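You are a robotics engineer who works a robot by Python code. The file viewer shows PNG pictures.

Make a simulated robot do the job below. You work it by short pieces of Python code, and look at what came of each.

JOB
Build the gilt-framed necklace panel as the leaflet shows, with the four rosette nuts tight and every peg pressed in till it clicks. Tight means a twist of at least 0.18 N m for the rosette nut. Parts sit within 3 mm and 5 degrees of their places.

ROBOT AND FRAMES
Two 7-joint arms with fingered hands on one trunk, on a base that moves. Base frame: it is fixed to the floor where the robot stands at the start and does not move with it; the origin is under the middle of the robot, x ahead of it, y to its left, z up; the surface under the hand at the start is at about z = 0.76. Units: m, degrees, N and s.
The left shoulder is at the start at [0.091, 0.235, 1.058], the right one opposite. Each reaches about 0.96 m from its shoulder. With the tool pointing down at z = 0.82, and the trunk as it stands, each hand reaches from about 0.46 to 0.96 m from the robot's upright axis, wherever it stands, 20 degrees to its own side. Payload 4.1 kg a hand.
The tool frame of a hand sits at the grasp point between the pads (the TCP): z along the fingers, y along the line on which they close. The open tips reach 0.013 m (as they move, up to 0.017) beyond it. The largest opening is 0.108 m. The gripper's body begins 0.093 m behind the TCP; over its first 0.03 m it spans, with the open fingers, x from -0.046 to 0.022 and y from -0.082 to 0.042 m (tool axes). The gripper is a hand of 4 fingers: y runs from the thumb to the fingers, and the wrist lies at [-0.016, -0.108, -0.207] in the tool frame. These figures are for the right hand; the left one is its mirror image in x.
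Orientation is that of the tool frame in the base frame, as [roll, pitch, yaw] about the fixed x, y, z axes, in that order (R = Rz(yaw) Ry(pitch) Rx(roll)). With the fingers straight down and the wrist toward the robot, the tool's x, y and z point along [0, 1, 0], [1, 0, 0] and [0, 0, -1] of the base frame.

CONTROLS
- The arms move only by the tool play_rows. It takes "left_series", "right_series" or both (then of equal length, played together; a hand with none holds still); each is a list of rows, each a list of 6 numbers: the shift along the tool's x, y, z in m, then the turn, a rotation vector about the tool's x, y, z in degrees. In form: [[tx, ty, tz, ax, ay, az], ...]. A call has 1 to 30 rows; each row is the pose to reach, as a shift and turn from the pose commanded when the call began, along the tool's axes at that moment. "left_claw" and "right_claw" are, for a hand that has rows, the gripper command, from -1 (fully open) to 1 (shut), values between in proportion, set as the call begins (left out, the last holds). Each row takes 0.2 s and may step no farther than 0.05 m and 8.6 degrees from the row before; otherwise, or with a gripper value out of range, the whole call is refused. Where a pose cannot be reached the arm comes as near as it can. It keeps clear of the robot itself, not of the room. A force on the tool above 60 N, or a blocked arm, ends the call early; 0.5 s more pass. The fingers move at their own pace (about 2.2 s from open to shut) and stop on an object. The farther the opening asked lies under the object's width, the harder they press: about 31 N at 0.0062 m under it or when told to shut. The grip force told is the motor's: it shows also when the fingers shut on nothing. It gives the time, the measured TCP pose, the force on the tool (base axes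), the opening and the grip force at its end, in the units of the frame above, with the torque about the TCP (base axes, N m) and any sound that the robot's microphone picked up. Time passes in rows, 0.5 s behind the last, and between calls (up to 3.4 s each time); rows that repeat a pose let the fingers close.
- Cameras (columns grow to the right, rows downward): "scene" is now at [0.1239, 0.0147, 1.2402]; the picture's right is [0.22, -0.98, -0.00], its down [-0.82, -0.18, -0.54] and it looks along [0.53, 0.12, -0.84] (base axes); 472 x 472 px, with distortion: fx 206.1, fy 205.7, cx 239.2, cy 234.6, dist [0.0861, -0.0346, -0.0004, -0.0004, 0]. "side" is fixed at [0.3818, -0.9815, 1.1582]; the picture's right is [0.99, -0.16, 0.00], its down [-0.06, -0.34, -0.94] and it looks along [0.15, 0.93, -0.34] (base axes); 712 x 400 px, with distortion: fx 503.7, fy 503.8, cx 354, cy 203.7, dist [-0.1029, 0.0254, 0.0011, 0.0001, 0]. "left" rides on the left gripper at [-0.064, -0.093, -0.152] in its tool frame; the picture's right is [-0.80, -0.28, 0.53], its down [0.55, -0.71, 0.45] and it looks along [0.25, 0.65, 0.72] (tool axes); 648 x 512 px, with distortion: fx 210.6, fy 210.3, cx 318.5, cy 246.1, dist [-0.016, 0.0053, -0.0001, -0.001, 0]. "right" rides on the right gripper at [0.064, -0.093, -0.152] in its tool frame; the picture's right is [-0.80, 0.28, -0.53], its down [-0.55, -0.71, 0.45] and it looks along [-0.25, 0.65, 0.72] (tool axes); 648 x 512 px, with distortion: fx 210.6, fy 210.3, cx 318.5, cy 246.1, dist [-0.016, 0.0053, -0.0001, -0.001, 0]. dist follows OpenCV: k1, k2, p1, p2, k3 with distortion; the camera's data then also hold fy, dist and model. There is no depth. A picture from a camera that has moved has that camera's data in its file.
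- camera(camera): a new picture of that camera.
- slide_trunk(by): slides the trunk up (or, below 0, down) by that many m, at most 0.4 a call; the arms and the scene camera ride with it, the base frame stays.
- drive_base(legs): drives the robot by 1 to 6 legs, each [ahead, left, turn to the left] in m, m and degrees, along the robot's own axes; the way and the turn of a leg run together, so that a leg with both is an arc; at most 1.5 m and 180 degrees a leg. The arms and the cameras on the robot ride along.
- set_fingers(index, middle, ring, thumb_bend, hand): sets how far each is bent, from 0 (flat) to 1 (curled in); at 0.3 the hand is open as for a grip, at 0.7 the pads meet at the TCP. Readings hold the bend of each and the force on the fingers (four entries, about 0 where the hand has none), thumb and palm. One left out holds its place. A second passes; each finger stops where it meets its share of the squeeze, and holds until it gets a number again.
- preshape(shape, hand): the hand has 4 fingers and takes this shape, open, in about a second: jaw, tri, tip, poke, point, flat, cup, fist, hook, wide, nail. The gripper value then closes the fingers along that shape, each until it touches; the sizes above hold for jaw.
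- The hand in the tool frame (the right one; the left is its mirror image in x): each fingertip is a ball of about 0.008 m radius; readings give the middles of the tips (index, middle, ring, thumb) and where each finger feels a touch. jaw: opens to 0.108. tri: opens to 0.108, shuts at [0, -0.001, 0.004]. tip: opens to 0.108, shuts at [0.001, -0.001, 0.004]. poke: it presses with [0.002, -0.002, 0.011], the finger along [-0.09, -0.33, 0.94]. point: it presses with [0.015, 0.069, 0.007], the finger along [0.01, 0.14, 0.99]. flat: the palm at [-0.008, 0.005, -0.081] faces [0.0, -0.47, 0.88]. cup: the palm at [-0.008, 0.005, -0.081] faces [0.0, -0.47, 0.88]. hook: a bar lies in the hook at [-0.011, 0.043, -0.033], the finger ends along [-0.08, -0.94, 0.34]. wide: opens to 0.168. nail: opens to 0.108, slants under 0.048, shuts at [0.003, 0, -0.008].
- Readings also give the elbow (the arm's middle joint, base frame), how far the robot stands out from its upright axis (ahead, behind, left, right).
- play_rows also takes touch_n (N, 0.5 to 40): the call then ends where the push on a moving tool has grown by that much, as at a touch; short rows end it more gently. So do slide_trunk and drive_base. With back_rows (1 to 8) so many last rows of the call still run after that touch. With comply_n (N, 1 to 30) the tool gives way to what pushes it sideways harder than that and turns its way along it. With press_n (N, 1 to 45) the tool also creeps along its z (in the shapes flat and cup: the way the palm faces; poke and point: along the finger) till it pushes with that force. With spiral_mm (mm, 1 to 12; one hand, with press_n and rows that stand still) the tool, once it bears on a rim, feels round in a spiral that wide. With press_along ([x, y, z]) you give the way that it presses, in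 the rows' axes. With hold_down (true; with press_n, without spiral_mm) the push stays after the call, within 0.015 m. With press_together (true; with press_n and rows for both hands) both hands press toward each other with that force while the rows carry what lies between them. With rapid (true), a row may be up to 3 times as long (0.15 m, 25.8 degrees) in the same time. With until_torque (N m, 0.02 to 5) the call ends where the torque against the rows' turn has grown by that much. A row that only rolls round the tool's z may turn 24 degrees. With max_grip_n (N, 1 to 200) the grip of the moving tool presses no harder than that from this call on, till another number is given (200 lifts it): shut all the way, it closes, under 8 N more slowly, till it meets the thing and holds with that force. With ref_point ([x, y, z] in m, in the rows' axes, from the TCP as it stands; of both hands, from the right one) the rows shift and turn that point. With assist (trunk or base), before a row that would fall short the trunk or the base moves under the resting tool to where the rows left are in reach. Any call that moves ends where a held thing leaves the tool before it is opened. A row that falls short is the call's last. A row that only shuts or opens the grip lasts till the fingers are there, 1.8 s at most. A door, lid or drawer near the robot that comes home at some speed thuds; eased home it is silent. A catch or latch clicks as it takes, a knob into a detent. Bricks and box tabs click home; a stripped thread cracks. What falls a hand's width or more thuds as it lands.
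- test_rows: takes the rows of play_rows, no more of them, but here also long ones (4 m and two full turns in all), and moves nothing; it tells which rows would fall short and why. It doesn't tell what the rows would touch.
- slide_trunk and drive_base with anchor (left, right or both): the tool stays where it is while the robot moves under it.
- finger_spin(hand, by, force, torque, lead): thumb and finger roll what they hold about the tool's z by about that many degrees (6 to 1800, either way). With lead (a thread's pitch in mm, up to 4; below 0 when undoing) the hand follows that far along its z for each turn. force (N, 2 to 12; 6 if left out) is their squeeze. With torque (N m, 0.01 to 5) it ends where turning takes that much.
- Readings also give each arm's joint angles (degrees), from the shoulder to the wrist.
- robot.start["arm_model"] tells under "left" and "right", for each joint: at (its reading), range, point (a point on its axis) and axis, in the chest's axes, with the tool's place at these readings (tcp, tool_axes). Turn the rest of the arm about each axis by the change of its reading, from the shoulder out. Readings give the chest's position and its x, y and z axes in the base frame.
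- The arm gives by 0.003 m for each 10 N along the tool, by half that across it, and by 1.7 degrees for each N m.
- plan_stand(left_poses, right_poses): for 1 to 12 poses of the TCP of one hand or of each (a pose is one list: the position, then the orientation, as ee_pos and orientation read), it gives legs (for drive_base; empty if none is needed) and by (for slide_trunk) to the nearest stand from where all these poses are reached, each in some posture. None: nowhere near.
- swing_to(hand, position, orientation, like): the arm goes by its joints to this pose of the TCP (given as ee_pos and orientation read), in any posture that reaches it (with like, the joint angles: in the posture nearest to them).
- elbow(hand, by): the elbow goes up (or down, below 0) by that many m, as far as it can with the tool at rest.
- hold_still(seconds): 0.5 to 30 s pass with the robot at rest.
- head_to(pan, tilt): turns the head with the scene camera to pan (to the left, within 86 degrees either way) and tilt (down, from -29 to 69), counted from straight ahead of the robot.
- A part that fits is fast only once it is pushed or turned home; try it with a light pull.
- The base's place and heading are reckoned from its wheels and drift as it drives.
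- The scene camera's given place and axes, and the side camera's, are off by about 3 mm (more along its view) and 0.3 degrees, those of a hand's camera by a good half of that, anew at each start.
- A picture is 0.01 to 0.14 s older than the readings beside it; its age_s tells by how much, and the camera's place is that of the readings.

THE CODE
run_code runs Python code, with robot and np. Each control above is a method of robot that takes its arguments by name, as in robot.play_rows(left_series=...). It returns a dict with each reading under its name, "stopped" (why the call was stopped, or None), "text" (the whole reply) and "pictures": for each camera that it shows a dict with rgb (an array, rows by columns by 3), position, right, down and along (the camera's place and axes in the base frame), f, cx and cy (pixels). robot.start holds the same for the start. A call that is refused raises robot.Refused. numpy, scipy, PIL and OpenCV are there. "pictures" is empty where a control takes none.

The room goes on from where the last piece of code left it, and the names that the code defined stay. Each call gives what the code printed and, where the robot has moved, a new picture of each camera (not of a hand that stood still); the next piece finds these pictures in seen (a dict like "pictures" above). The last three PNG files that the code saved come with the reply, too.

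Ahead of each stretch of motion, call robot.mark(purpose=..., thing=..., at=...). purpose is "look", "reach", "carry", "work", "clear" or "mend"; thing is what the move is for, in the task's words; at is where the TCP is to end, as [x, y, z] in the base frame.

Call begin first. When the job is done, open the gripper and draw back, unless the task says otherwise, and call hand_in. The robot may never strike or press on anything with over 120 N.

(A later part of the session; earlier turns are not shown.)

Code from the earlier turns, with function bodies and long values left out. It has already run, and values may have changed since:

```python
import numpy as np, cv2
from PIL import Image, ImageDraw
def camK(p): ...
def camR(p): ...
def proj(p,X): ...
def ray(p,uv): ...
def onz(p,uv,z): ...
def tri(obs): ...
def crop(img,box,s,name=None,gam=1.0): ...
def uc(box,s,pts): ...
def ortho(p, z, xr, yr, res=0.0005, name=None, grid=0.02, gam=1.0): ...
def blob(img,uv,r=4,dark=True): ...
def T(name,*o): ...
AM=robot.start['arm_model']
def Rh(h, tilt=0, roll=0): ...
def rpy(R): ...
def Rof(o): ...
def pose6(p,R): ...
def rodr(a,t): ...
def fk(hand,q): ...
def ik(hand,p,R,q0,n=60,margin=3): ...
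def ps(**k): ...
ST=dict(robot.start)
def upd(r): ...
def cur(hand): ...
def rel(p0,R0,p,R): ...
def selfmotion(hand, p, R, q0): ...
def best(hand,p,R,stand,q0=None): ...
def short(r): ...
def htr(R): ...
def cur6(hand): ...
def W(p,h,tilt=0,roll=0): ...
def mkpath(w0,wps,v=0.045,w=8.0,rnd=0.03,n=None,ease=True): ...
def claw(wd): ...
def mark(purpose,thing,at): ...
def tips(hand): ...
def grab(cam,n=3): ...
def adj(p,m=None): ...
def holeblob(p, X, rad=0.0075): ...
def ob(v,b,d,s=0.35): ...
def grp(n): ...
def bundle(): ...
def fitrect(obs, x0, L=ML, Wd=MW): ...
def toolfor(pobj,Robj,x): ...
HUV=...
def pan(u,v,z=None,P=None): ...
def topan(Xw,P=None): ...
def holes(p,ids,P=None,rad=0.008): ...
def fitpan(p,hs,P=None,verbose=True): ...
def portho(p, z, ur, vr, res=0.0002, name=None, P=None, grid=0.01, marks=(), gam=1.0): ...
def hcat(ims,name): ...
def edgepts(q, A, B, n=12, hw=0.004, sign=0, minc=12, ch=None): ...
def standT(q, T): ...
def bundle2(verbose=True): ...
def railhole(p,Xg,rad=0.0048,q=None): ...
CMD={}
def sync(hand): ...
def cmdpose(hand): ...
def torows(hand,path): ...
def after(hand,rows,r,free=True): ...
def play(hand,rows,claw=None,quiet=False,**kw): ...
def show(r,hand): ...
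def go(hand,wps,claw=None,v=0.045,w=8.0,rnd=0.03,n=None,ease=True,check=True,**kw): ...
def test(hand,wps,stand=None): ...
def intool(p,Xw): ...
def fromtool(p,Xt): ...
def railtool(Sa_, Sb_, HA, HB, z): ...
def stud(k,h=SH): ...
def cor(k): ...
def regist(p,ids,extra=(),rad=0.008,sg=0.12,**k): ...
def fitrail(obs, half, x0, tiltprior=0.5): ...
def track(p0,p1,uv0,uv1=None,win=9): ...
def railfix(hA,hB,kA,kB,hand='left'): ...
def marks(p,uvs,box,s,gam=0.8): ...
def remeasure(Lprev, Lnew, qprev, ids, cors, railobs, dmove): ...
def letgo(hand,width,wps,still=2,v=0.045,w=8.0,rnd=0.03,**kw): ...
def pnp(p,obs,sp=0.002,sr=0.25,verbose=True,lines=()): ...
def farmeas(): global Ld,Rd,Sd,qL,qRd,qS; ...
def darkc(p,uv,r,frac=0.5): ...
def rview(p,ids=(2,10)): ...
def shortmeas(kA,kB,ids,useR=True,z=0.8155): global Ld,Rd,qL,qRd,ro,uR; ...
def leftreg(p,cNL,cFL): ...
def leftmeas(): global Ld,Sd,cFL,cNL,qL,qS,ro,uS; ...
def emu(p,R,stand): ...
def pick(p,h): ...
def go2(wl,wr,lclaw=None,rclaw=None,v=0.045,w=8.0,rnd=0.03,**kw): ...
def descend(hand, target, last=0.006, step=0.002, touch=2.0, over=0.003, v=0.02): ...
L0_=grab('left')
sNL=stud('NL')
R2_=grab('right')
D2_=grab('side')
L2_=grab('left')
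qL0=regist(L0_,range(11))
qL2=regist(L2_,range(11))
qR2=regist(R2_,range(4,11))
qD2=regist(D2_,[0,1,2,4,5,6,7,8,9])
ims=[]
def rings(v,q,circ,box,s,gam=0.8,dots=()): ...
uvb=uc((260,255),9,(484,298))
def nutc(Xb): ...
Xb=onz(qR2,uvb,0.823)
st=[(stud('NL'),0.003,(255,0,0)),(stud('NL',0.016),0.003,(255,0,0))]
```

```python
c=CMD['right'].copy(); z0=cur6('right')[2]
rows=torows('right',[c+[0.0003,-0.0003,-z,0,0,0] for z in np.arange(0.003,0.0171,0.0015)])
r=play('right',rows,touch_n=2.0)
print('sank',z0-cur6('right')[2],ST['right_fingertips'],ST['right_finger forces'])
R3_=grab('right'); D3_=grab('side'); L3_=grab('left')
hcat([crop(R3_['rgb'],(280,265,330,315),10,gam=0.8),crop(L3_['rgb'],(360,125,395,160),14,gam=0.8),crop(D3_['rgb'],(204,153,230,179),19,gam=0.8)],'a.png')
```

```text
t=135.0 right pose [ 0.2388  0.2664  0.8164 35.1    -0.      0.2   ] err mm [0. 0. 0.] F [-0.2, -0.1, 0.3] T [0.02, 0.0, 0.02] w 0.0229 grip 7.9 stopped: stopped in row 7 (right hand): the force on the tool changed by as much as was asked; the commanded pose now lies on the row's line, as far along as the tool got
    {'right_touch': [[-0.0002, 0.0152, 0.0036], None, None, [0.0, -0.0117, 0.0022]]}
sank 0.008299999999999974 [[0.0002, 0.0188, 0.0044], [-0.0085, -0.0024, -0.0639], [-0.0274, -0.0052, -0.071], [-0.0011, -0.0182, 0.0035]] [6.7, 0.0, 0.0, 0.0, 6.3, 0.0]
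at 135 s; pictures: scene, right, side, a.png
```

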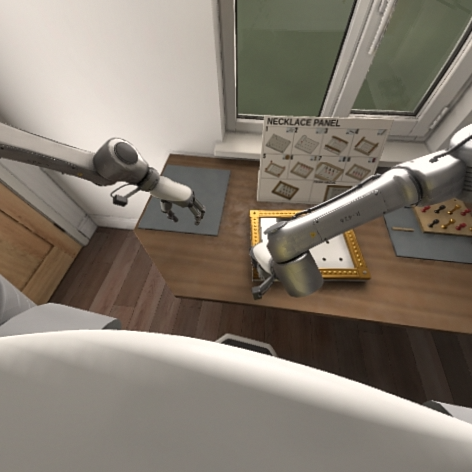

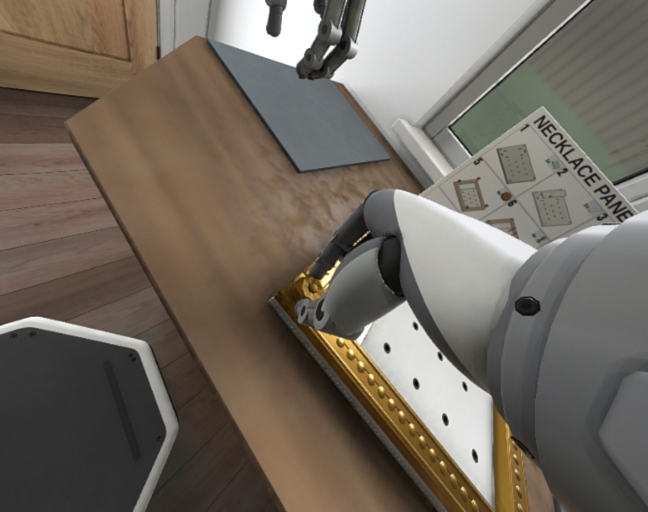

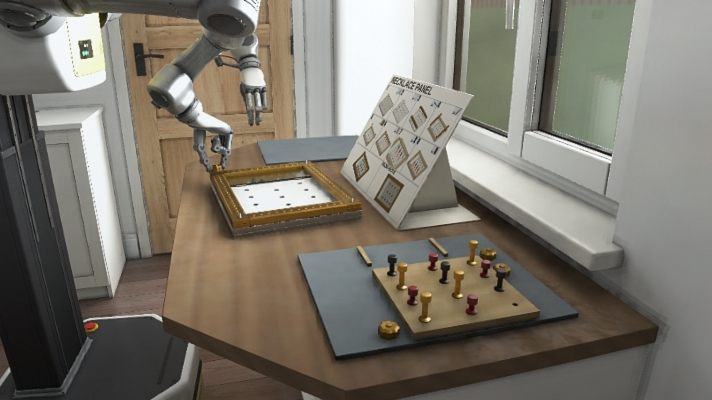

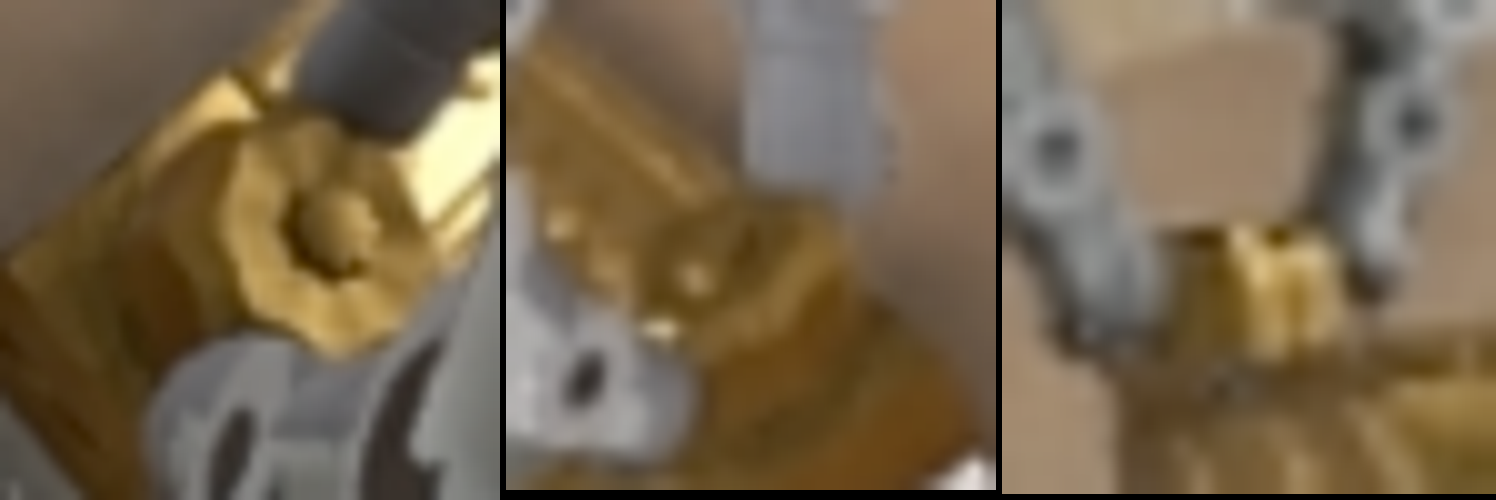

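```python
qR3=regist(R3_,[4,7,8,9,10]); qL3=regist(L3_,range(11)); qD3=regist(D3_,[0,1,2,4,5,6,7,8,9])
uvb3=uc((280,265),10,(338,228))
for z in (0.813,0.814,0.815,0.816):
    Xb=onz(qR3,uvb3,z); print(z,np.round((Xb-sNL)*1e3,2))
Xb=onz(qR3,uvb3,0.8155)
hcat([rings(R3_,qR3,nutc(Xb)+st,(280,265,330,315),10,dots=[Xb]),rings(L3_,qL3,nutc(Xb)+st,(360,125,395,160),14,dots=[Xb]),rings(D3_,qD3,nutc(Xb)+st,(204,153,230,179),19,dots=[Xb])],'a.png')
print(ST['right_fingertips'], {k:v for k,v in ST.items() if 'allow' in k})
```

```text
right pnp shift mm [ 0.27 -0.44 -1.47] rot [0.01 0.02 0.03] res px [ 0.02  0.06 -0.07 -0.05  0.02  0.01  0.04  0.05 -0.02 -0.05] lines/sig []
  holes [4, 7, 8, 9, 10]
left pnp shift mm [-0.59 -1.13 -0.76] rot [-0.18  0.14  0.05] res px [ 0.02 -0.01  0.11 -0.05 -0.01  0.05  0.02 -0.1  -0.02  0.04 -0.03  0.09 -0.08 -0.01  0.08 -0.09 -0.14  0.04  0.03  0.04 -0.01 -0.03] lines/sig []
  holes [0, 1, 2, 3, 4, 5, 6, 7, 8, 9, 10]
side pnp shift mm [ 2.35 -1.8   0.94] rot [-0.09  0.01 -0.07] res px [-0.01  0.14  0.13 -0.01  0.09 -0.01 -0.19 -0.04  0.02  0.01  0.   -0.01 -0.15 -0.   -0.06  0.01  0.11 -0.03] lines/sig []
  holes [0, 1, 2, 4, 5, 6, 7, 8, 9]
0.813 [ 3.07 -0.33  9.5 ]
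0.814 [ 2.33 -0.35 10.5 ]
0.815 [ 1.6  -0.38 11.5 ]
0.816 [ 0.86 -0.4  12.5 ]
[[0.0002, 0.0188, 0.0044], [-0.0085, -0.0024, -0.0639], [-0.0274, -0.0052, -0.071], [-0.0011, -0.0182, 0.0035]] {"right joints allow a turn about the tool's z of": [350.0, -140.0], "left joints allow a turn about the tool's z of": [360.0, -30.0]}
at 135 s; pictures: a.png
```

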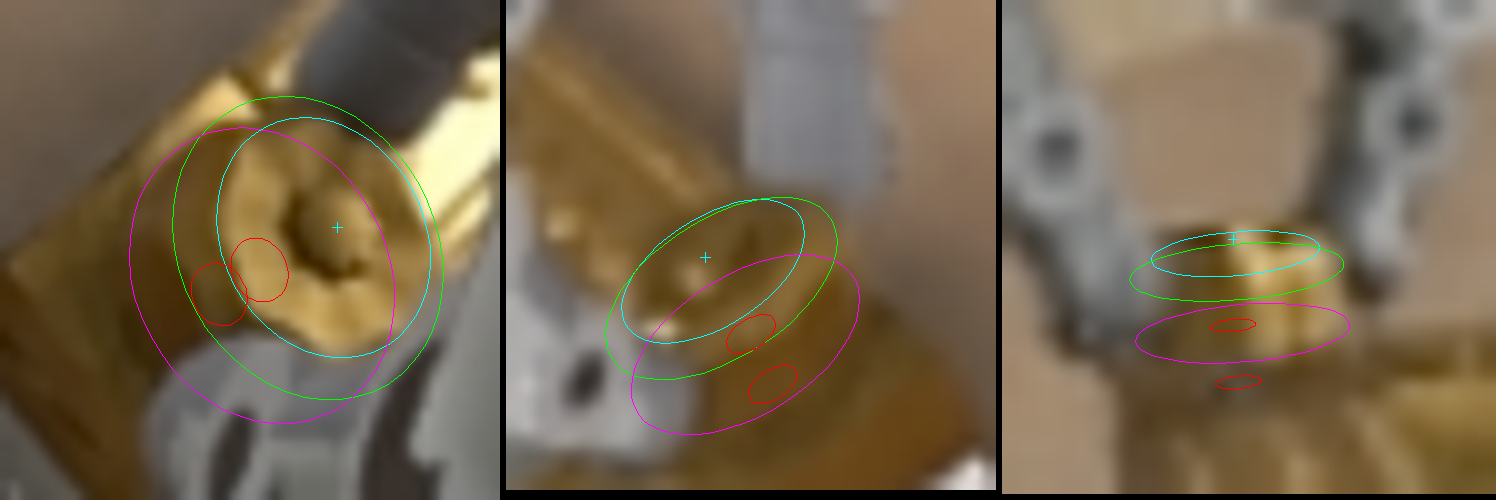

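```python
mark('work','rosette nut',[0.2388,0.2664,0.809])
z1=cur6('right').copy()
r=play('right',[[0,0,0,0,0,0]]*3,press_n=4,spiral_mm=2)
print(r['text'][:600])
print('moved',np.round((cur6('right')-z1)[:3]*1e3,1),ST['right_fingertips'],ST['right_finger forces'])
R4_=grab('right'); D4_=grab('side'); L4_=grab('left')
hcat([crop(R4_['rgb'],(280,265,330,315),10,gam=0.8),crop(L4_['rgb'],(360,125,395,160),14,gam=0.8),crop(D4_['rgb'],(204,153,230,179),19,gam=0.8)],'a.png')
```

```text
t=152.5 right pose [ 0.2389  0.2664  0.811  35.1    -0.      0.2   ] err mm [0. 0. 0.] F [0.4, -0.9, 1.4] T [0.02, 0.0, 0.0] w 0.024 grip 7.9 stopped: None
    {'right_mean force': [0.88, 0.03, 2.24], 'right_touch': [[0.0003, 0.014, 0.004], None, None, [0.0003, -0.012, 0.0033]], 'the right tool went since the first touch': [0.0006, 0.0003, -0.0012]}
time_s: 152.5
left_ee_pos: [0.3296, 0.5194, 0.8835]
left_orientation: [-179.9, 0.0, 13.1]
left_contact_force: [-0.2, -0.2, -1.0]
left_mean force: [-0.04, 0.03, 0.08]
left_wrist_torque: [0.0, -0.01, -0.03]
left_width: 0.0512
left_finger_force: 0.1
left_shape: tri
left_bend: [0.51, 0.51, 0.95, 0.51]
left_finger forces: [0.1, 0.0, 0.0, 0.0, 0.0, 0.0]
left_fingertips: [[-0.0091, 0.0328, 0.0039], [0.0104, 0.0333, 0.0045], [0.0267, -0.0084, -0.0595], [0.0031, -0.0327, 0.0032]]
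left_joint angles: [81.9, 82.1, -120.2, 112.4, -36.6, 21.2, 96.8]
left_elbow: [0.1306, 0.8211, 1.2916]
right_ee_pos: [0.2389
moved [ 0.1  0.  -5.4] [[0.0002, 0.0188, 0.0044], [-0.0085, -0.0024, -0.0639], [-0.0274, -0.0052, -0.071], [-0.0011, -0.0182, 0.0035]] [6.9, 0.0, 0.1, 0.0, 6.6, 0.0]
at 152 s; pictures: scene, right, side, a.png
```

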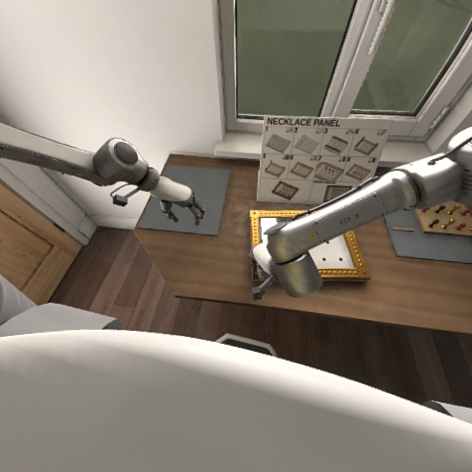

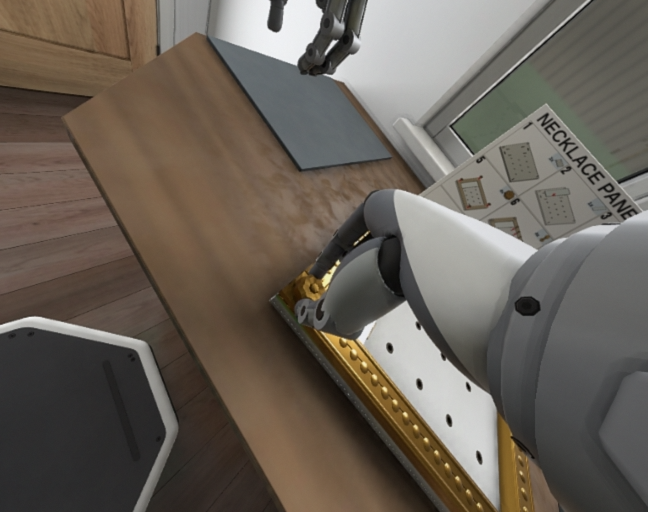

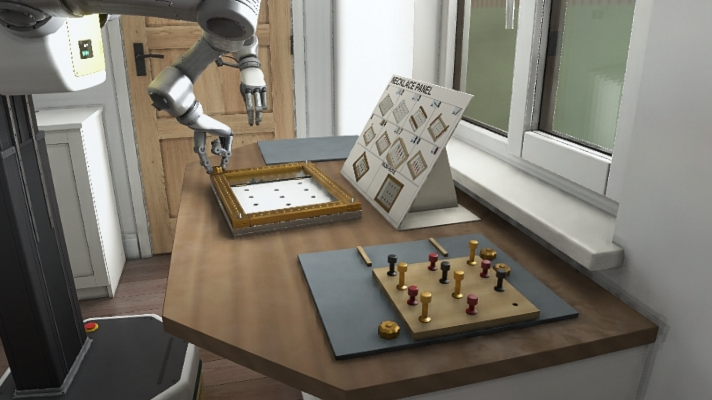

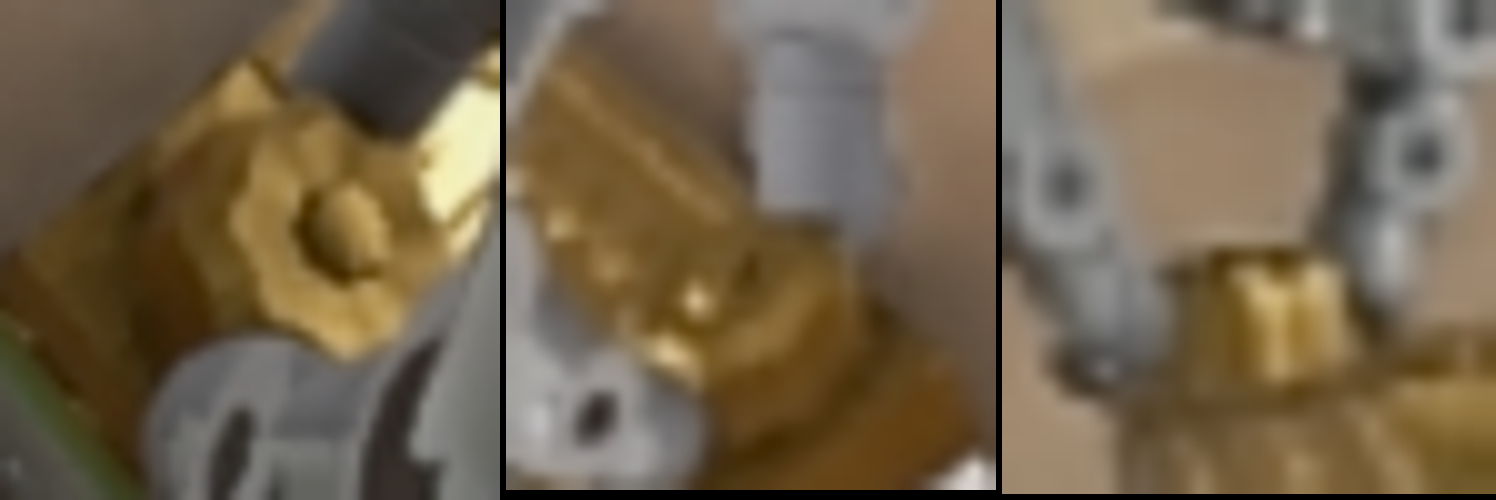

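```python
def spin(by,**k):
    r=upd(robot.finger_spin(hand='right',by=by,**k)); sync('right'); show(r,'right'); print(ST['right_fingertips'],ST['right_finger forces']); return r
r=spin(360,force=8,torque=0.24,lead=0.1)
R5_=grab('right'); D5_=grab('side'); L5_=grab('left')
hcat([crop(R5_['rgb'],(280,265,330,315),10,gam=0.8),crop(L5_['rgb'],(360,125,395,160),14,gam=0.8),crop(D5_['rgb'],(204,153,230,179),19,gam=0.8)],'a.png')
```

```text
t=172.1 right pose [   0.2397    0.2661    0.8092 -145.4001   -0.1       0.1   ] err mm [0. 0. 0.] F [-0.4, -0.5, 0.0] T [0.01, 0.01, -0.03] w 0.0339 grip 0.1 stopped: None
    {'right_mean force': [0.03, -0.13, -0.24], 'fingers rolled': 360.0, 'strokes': 3}
[[0.0003, 0.0249, 0.0041], [-0.0089, -0.0041, -0.051], [-0.0265, -0.0082, -0.06], [-0.0019, -0.0257, 0.0031]] [0.1, 0.0, 0.0, 0.0, 0.0, 0.0]
at 172 s; pictures: scene, right, side, a.png
```

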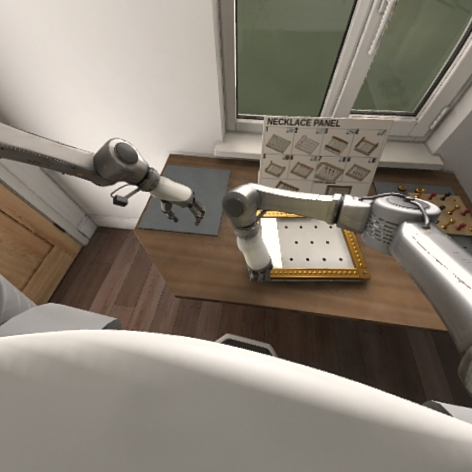

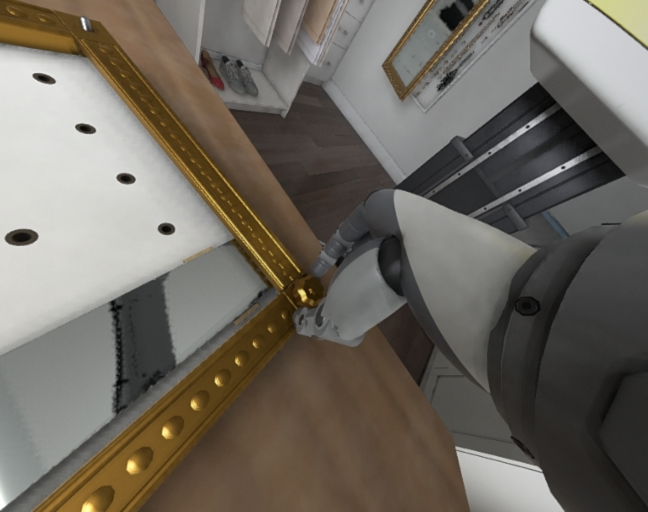

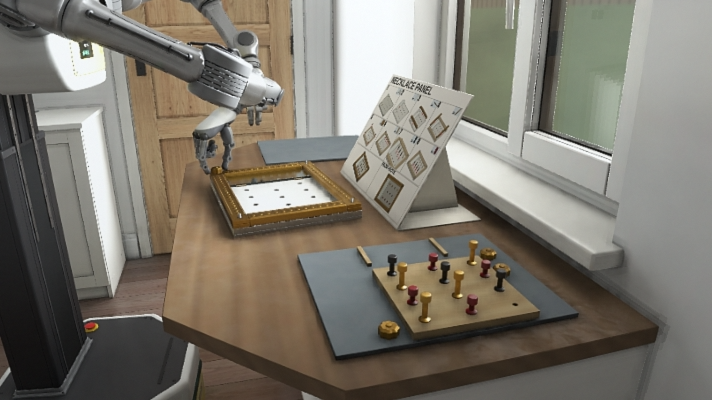

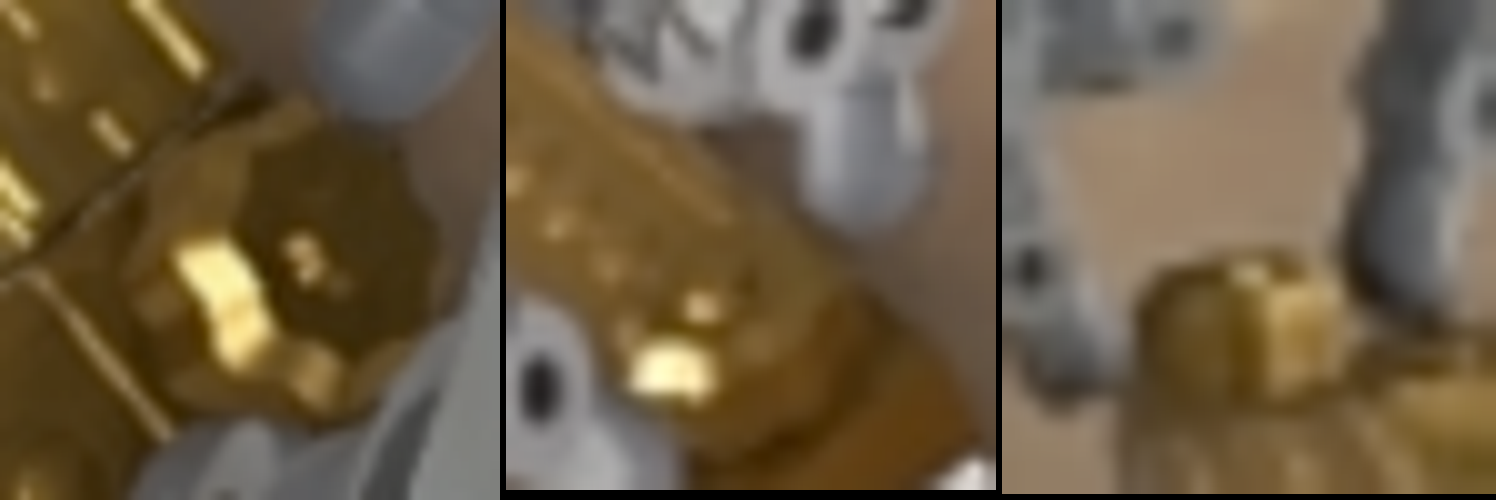

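```python
print(r['text'][-900:])
print(ST['right_joint angles'],ST['right_elbow'],AM['right']['range'])
q=adj(R5_); print({i:np.round(proj(q,pan(*HUV[i])),0).tolist() for i in range(11)})
qR5=regist(R5_,[4,7,8,9,10]); qD5=regist(D5_,[0,1,2,4,5,6,7,8,9]); qL5=regist(L5_,[0,1,2,3,4,5,6,7,8,9,10])
def nutm(S,zb): 
    B=np.array([S[0],S[1],zb]); return [(B+[0,0,0.011],0.011,(0,255,255)),(B+[0,0,0.0085],0.014,(0,255,0)),(B,0.014,(255,0,255))]
hcat([crop(R5_['rgb'],(280,265,330,315),14,gam=0.6),rings(R5_,qR5,nutm(sNL,0.7957),(280,265,330,315),14,gam=0.6)],'a.png')
hcat([crop(D4_['rgb'],(204,153,230,179),19,gam=0.8),crop(D5_['rgb'],(204,153,230,179),19,gam=0.8),rings(D5_,qD5,nutm(sNL,0.7957),(204,153,230,179),19)],'b.png')
```

```text
17]
right_ee_pos: [0.2397, 0.2661, 0.8092]
right_orientation: [179.9, -0.1, -55.4]
right_contact_force: [-0.4, -0.5, 0.0]
right_mean force: [0.03, -0.13, -0.24]
right_wrist_torque: [0.01, 0.01, -0.03]
right_width: 0.0339
right_finger_force: 0.1
right_shape: tip
right_bend: [0.57, 0.93, 0.95, 0.57]
right_finger forces: [0.1, 0.0, 0.0, 0.0, 0.0, 0.0]
right_fingertips: [[0.0003, 0.0249, 0.0041], [-0.0089, -0.0041, -0.051], [-0.0265, -0.0082, -0.06], [-0.0019, -0.0257, 0.0031]]
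right_joint angles: [64.0, 15.0, -79.2, 81.9, -88.5, 106.3, 46.3]
right_elbow: [0.2857, 0.013, 1.0614]
trunk travel left (down, up): [-0.724, 0.216]
robot x, y, heading: [-0.1478, 0.2571, -0.4]
stands out: [0.58, 0.289, 0.652, 0.319]
chest position: [-0.1433, 0.257, 1.2161]
chest axes: [[1.0, -0.0053, -0.0039], [0.0052, 1.0, -0.0018], [0.0039, 0.0018, 1.0]]
head pan, tilt: [12.7, 56.8]
fingers rolled: 360.0
strokes: 3
[64.0, 15.0, -79.2, 81.9, -88.5, 106.3, 46.3] [0.2857, 0.013, 1.0614] [[-66.0, 170.0], [-23.0, 147.0], [-147.0, 147.0], [2.0, 144.0], [-164.0, 164.0], [-115.0, 115.0], [-172.0, 172.0]]
{0: [-286.0, 385.0], 1: [-458.0, 261.0], 2: [-733.0, 100.0], 3: [-1189.0, -146.0], 4: [19.0, 239.0], 5: [-41.0, 169.0], 6: [-108.0, 96.0], 7: [165.0, 230.0], 8: [124.0, 179.0], 9: [83.0, 129.0], 10: [42.0, 79.0]}
right pnp shift mm [1.16 0.91 0.09] rot [ 0.05 -0.05  0.01] res px [ 0.01  0.02 -0.03 -0.02  0.03 -0.   -0.01  0.01] lines/sig []
  holes [7, 8, 9, 10]
side pnp shift mm [ 2.3  -1.91  0.94] rot [-0.09  0.   -0.08] res px [-0.01  0.15  0.14 -0.01  0.09 -0.01 -0.19 -0.04  0.02  0.01 -0.   -0.01 -0.15 -0.01 -0.06  0.01  0.11 -0.03] lines/sig []
  holes [0, 1, 2, 4, 5, 6, 7, 8, 9]
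left pnp shift mm [-0.54 -0.8  -0.48] rot [-0.17  0.15  0.04] res px [ 0.    0.01  0.1  -0.02 -0.01  0.05  0.01 -0.11 -0.   -0.01 -0.01  0.07 -0.06  0.01  0.06 -0.06 -0.14  0.02  0.02  0.07  0.   -0.05] lines/sig []
  holes [0, 1, 2, 3, 4, 5, 6, 7, 8, 9, 10]
at 172 s; pictures: a.png, b.png
```

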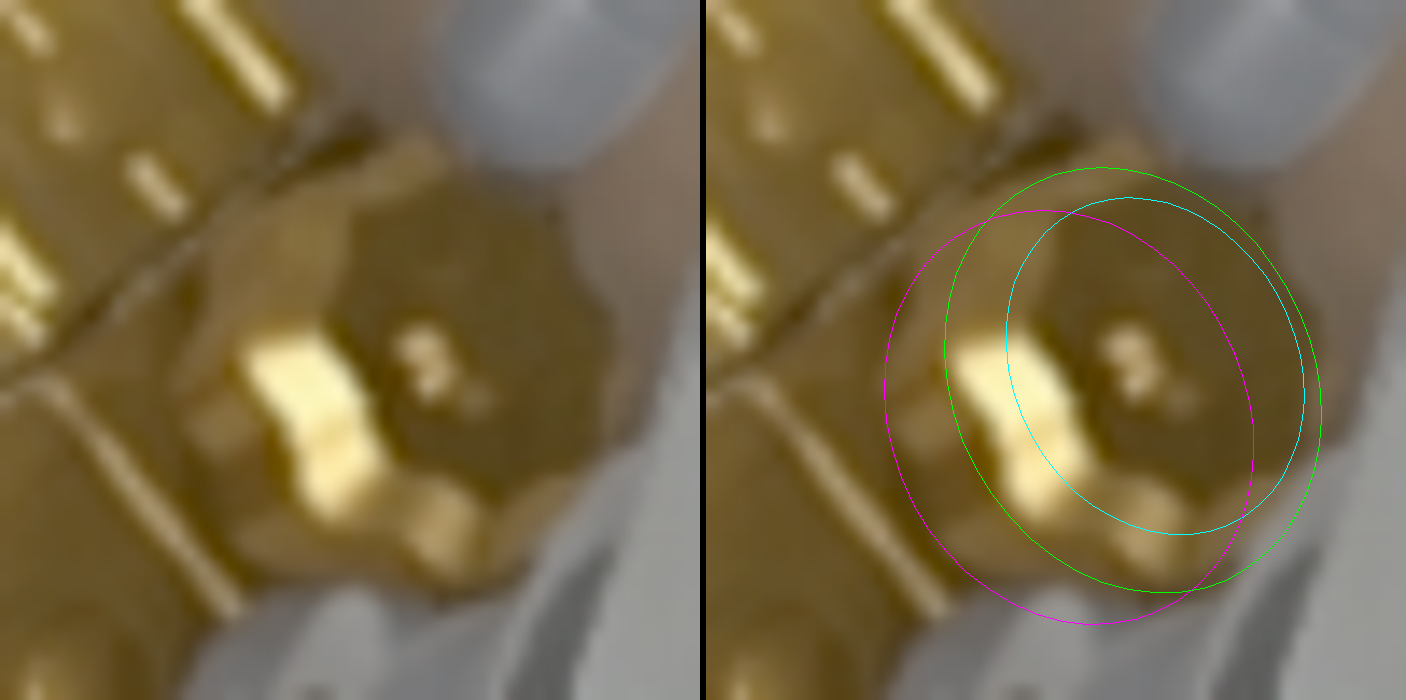

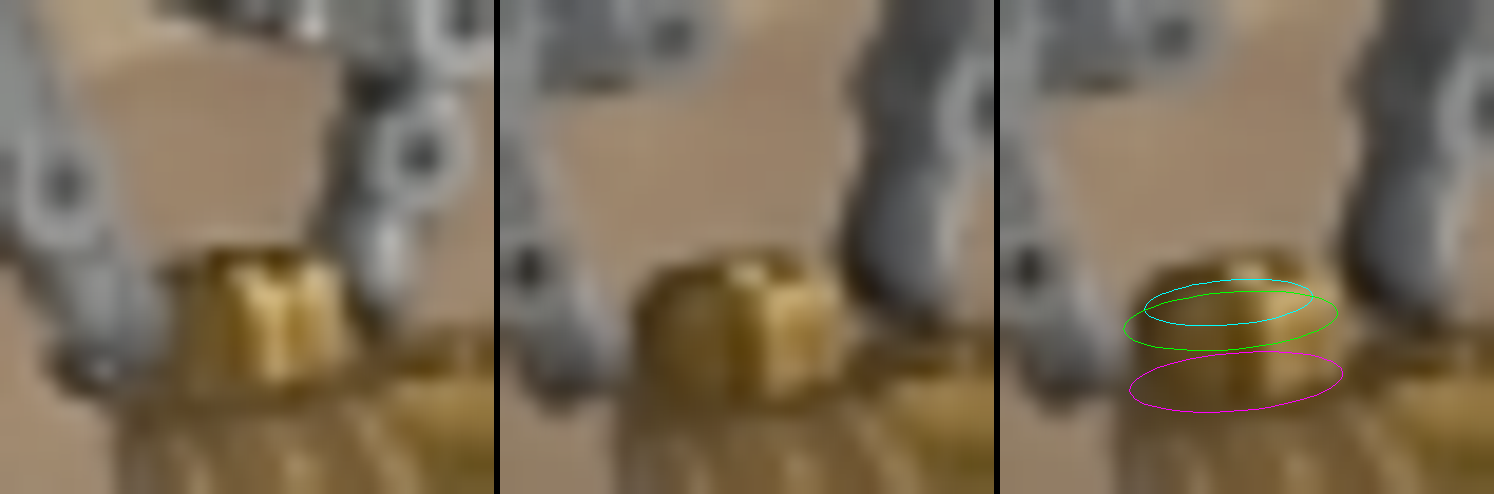

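```python
r=spin(360,force=6)
R6_=grab('right'); D6_=grab('side'); L6_=grab('left')
hcat([crop(R6_['rgb'],(280,265,330,315),10,gam=0.7),crop(L6_['rgb'],(360,125,395,160),14,gam=0.8),crop(D6_['rgb'],(204,153,230,179),19,gam=0.8)],'a.png')
print(ST['right_joint angles'])
```

```text
t=201.7 right pose [   0.2395    0.2656    0.8087 -145.6006   -0.1       0.7   ] err mm [0. 0. 0.] F [0.7, -0.2, -0.6] T [-0.01, -0.01, -0.01] w 0.0329 grip 0.0 stopped: None
    {'right_mean force': [-0.37, -0.04, -0.03], 'fingers rolled': 360.0, 'strokes': 4}
[[-0.0001, 0.0239, 0.0047], [-0.0104, -0.004, -0.0515], [-0.0265, -0.0082, -0.06], [-0.0019, -0.0257, 0.0031]] [0.1, 0.0, 0.0, 0.0, 0.0, 0.0]
[61.6, 14.3, -76.2, 81.8, -91.5, 109.3, 47.0]
at 202 s; pictures: scene, side, a.png
```

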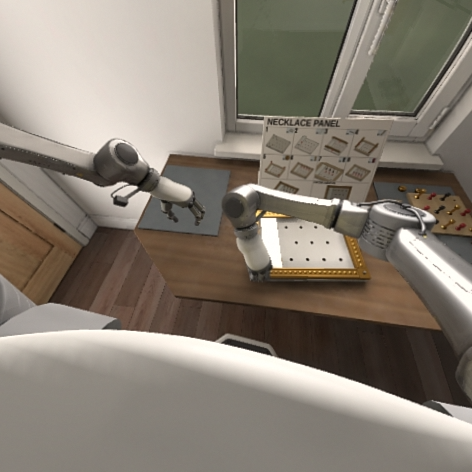

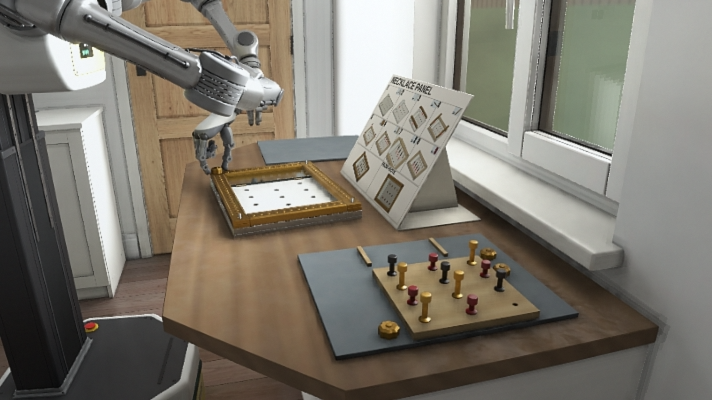

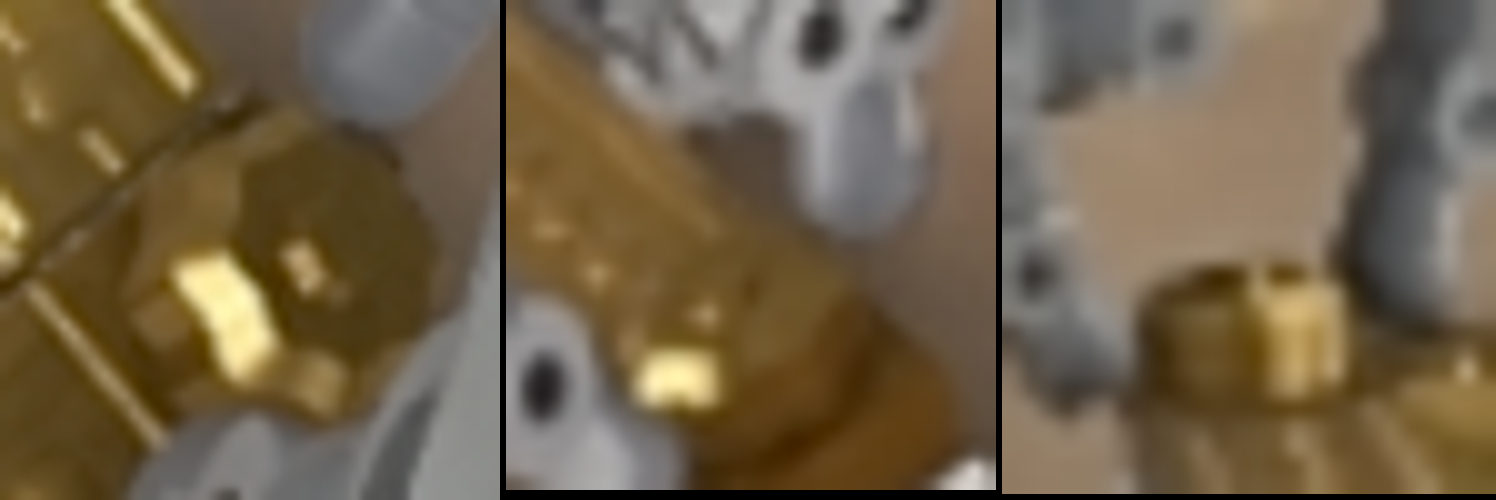

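```python
for v in (L0_,L5_,L6_): fitpan(v,holes(v,range(11)))
for v in (D2_,D5_,D6_): fitpan(v,holes(v,[0,1,2,4,5,6,7,8,9]))
for v in (R5_,R6_): fitpan(v,holes(v,[7,8,9,10]))
qR6=regist(R6_,[7,8,9,10],sp=0.003,sr=0.5); qD6=regist(D6_,[0,1,2,4,5,6,7,8,9],sp=0.004,sr=0.5)
hcat([rings(R5_,qR5,nutm(sNL,0.7957),(280,265,330,315),14,gam=0.6),rings(R6_,qR6,nutm(sNL,0.7957),(280,265,330,315),14,gam=0.6)],'a.png')
hcat([crop(D4_['rgb'],(204,153,230,179),19,gam=0.8),crop(D5_['rgb'],(204,153,230,179),19,gam=0.8),crop(D6_['rgb'],(204,153,230,179),19,gam=0.8)],'b.png')
```

```text
left [ 0.3938  0.1323 12.4814] [0, 1, 2, 3, 4, 5, 6, 7, 8, 9, 10] res mm [ 0.01  0.22 -0.43  0.35 -0.32  0.09 -0.69 -0.23  0.18 -0.05  0.23  0.33  0.06 -0.03  0.33 -0.1   0.5  -0.32  0.13  0.1   0.01 -0.36]
left [ 0.3929  0.1361 12.5015] [0, 1, 2, 3, 4, 5, 6, 7, 8, 9, 10] res mm [ 0.17  0.77 -0.22  0.6   0.04  0.26 -0.08 -0.88  0.13  0.4   0.07  0.32  0.13 -0.51 -0.08  0.4   0.29 -0.19 -0.16 -0.02 -0.29 -1.15]
left [ 0.3929  0.1363 12.4887] [0, 1, 2, 3, 4, 5, 6, 7, 8, 9, 10] res mm [ 0.17  0.81 -0.25  0.53  0.06  0.32 -0.07 -0.82  0.14  0.44  0.06  0.36  0.12 -0.73 -0.08  0.47  0.28 -0.12 -0.14 -0.1  -0.28 -1.16]
side [ 0.3885  0.1384 12.8721] [0, 1, 2, 4, 5, 6, 7, 8, 9] res mm [-0.28 -1.6   0.18 -0.05  0.13  0.31 -0.45  0.19  0.11  0.1   0.03  0.56 -0.18 -0.16  0.02  0.1   0.45  0.53]
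side [ 0.3885  0.1384 12.86  ] [0, 1, 2, 4, 5, 6, 7, 8, 9] res mm [-0.24 -1.63  0.2  -0.03  0.1   0.33 -0.42  0.22  0.08  0.1   0.04  0.61 -0.18 -0.2   0.03  0.05  0.4   0.55]
side [ 0.3885  0.1384 12.8562] [0, 1, 2, 4, 5, 6, 7, 8, 9] res mm [-0.25 -1.55  0.21 -0.05  0.1   0.31 -0.42  0.19  0.07  0.1   0.02  0.6  -0.16 -0.22  0.04  0.06  0.4   0.55]
right [ 0.3909  0.1322 12.7328] [7, 8, 9, 10] res mm [ 0.01 -0.05  0.02 -0.06 -0.02  0.01 -0.01  0.1 ]
right [ 0.3921  0.1341 12.7861] [7, 8, 9, 10] res mm [ 0.03 -0.13 -0.    0.   -0.01  0.08 -0.02  0.05]
right pnp shift mm [-0.04 -0.88 -0.87] rot [-0.1  -0.03 -0.  ] res px [-0.01 -0.01  0.01  0.   -0.    0.02  0.   -0.01] lines/sig []
  holes [7, 8, 9, 10]
side pnp shift mm [ 3.85 -3.08  2.38] rot [-0.14  0.04 -0.01] res px [ 0.    0.11  0.13 -0.02  0.04 -0.01 -0.16 -0.05  0.01  0.01 -0.05 -0.   -0.07 -0.01 -0.02  0.01  0.12 -0.01] lines/sig []
  holes [0, 1, 2, 4, 5, 6, 7, 8, 9]
at 202 s; pictures: a.png, b.png
```

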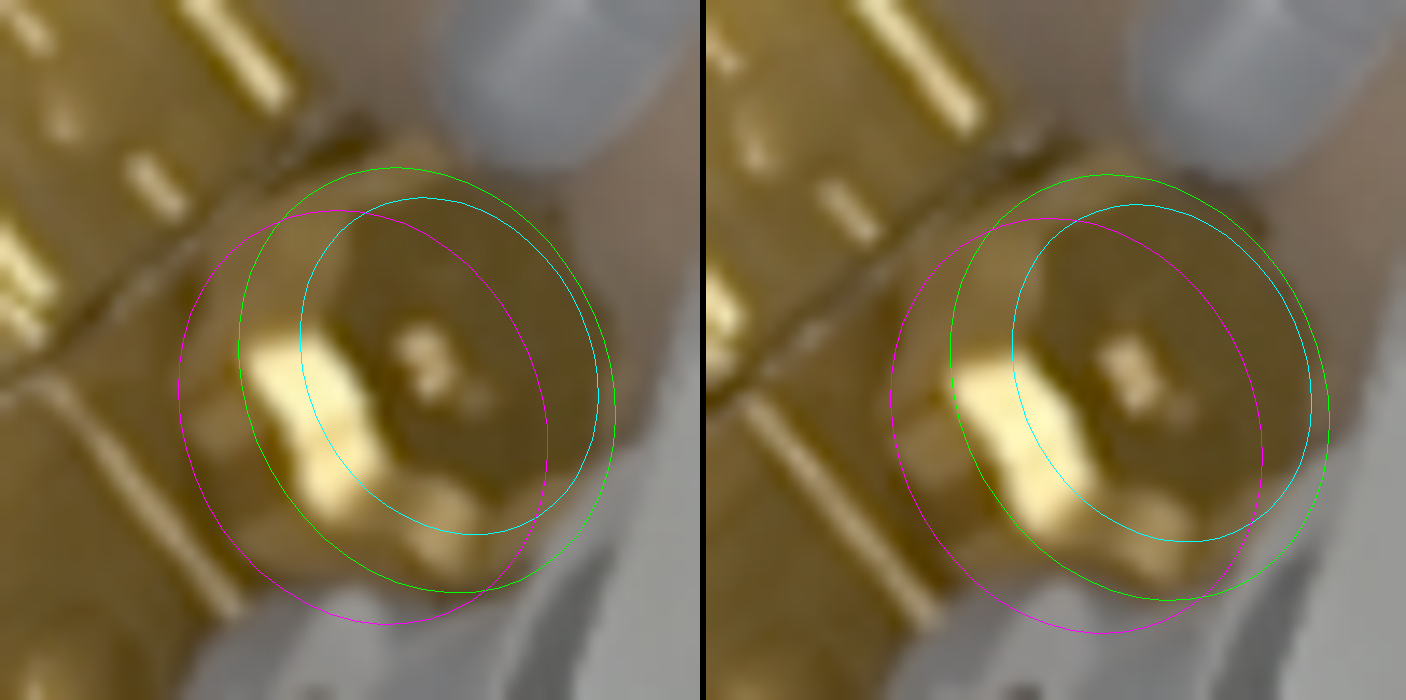

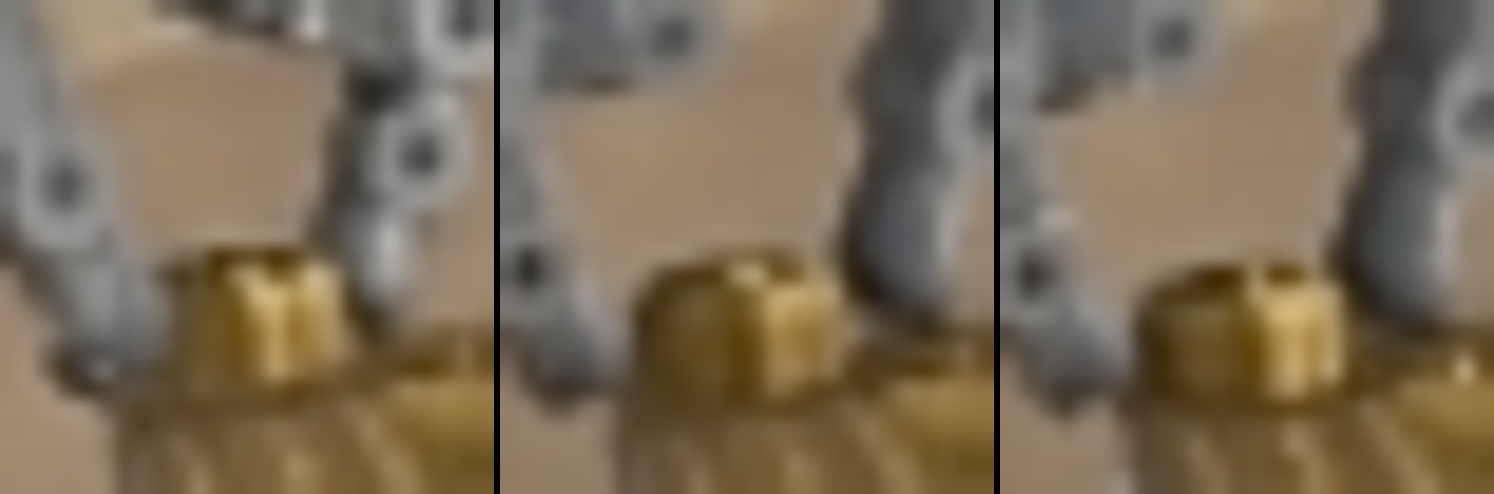

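```python
def rollrows(a,step):
    n=int(np.ceil(abs(a)/step)); return [[0,0,0,0,0,a*(i+1)/n] for i in range(n)]
Z6=[0,0,0,0,0,0]
def back(a,open_=0.034,still=2):
    return play('right',[Z6]*still+rollrows(-a,23),claw(open_))
def fwd(a,step=15,grip=11,tq=0.2,still=3,claw_=1):
    r=play('right',[Z6]*still+rollrows(a,step),claw_,max_grip_n=grip,until_torque=tq)
    print('    tips',ST['right_fingertips'][0],ST['right_fingertips'][3],ST['right_finger forces']); return r
mark('work','rosette nut',[0.2395,0.266,0.809])
r=back(135,still=0)
print(ST['right_joint angles'])
R7_=grab('right',2); crop(R7_['rgb'],(270,255,340,325),10,'a.png',gam=0.7)
```

```text
t=203.4 right pose [  0.2402   0.2667   0.8089 -10.0951  -0.7     -0.8   ] err mm [0.7 1.1 0.2] F [-0.9, 0.4, -0.8] T [0.02, 0.0, -0.02] w 0.0351 grip 0.1 stopped: None
[97.3, 7.0, -113.7, 117.7, -129.3, 84.6, -27.5]
at 203 s; pictures: scene, right, side, a.png
```

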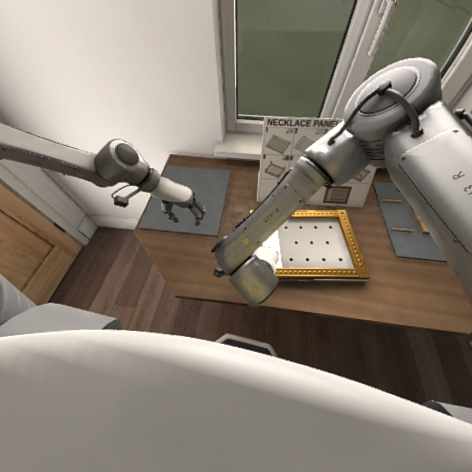

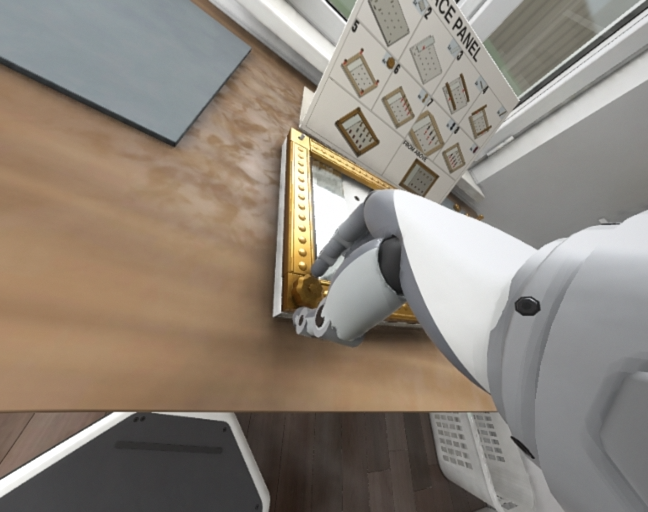

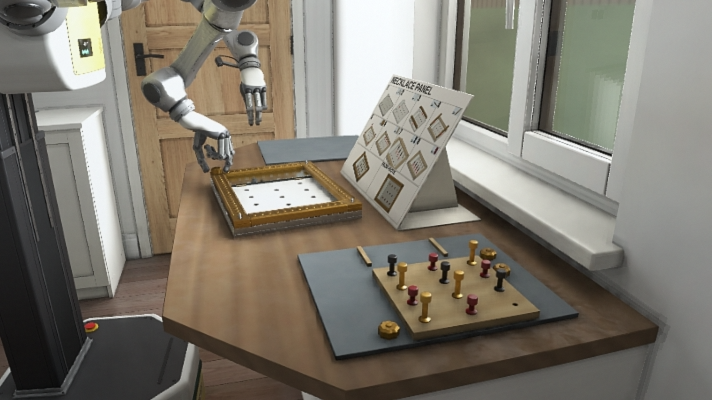

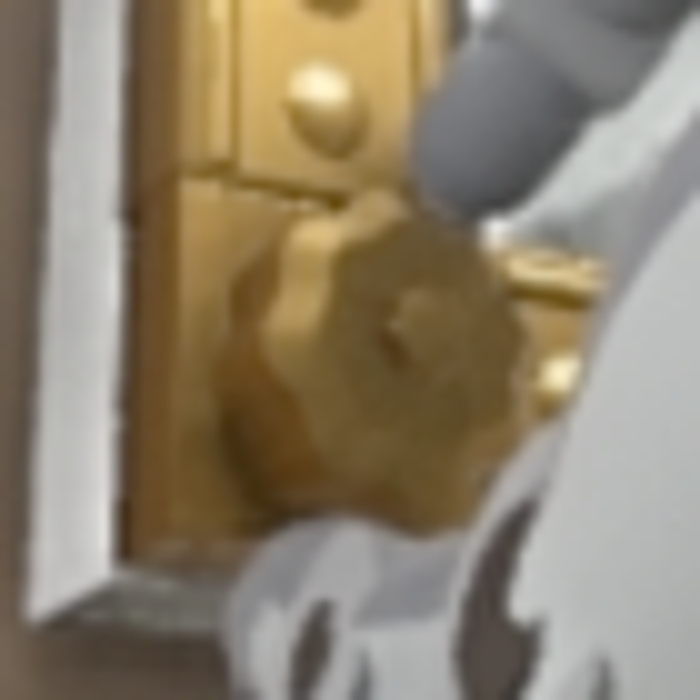

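```python
r=fwd(135)
R7_=grab('right',2); D7_=grab('side')
hcat([crop(R7_['rgb'],(280,265,330,315),10,gam=0.7),crop(D7_['rgb'],(204,153,230,179),19,gam=0.8)],'a.png')
print(ST['right_joint angles'])
```

```text
t=207.0 right pose [   0.2381    0.2668    0.8095 -145.9009   -0.1       1.    ] err mm [-1.4  1.2  0.8] F [-3.2, 2.7, 0.0] T [0.0, 0.03, 0.07] w 0.0193 grip 11.0 stopped: None
    {'right_touch': [[0.0005, 0.0122, 0.005], None, None, [0.0003, -0.0137, 0.0023]]}
    tips [0.0009, 0.0166, 0.005] [-0.0009, -0.0195, 0.0028] [10.3, 0.1, 0.0, 0.0, 9.9, 0.0]
[75.2, 15.7, -94.1, 82.4, -75.8, 93.2, 46.0]
at 207 s; pictures: scene, right, side, a.png
```

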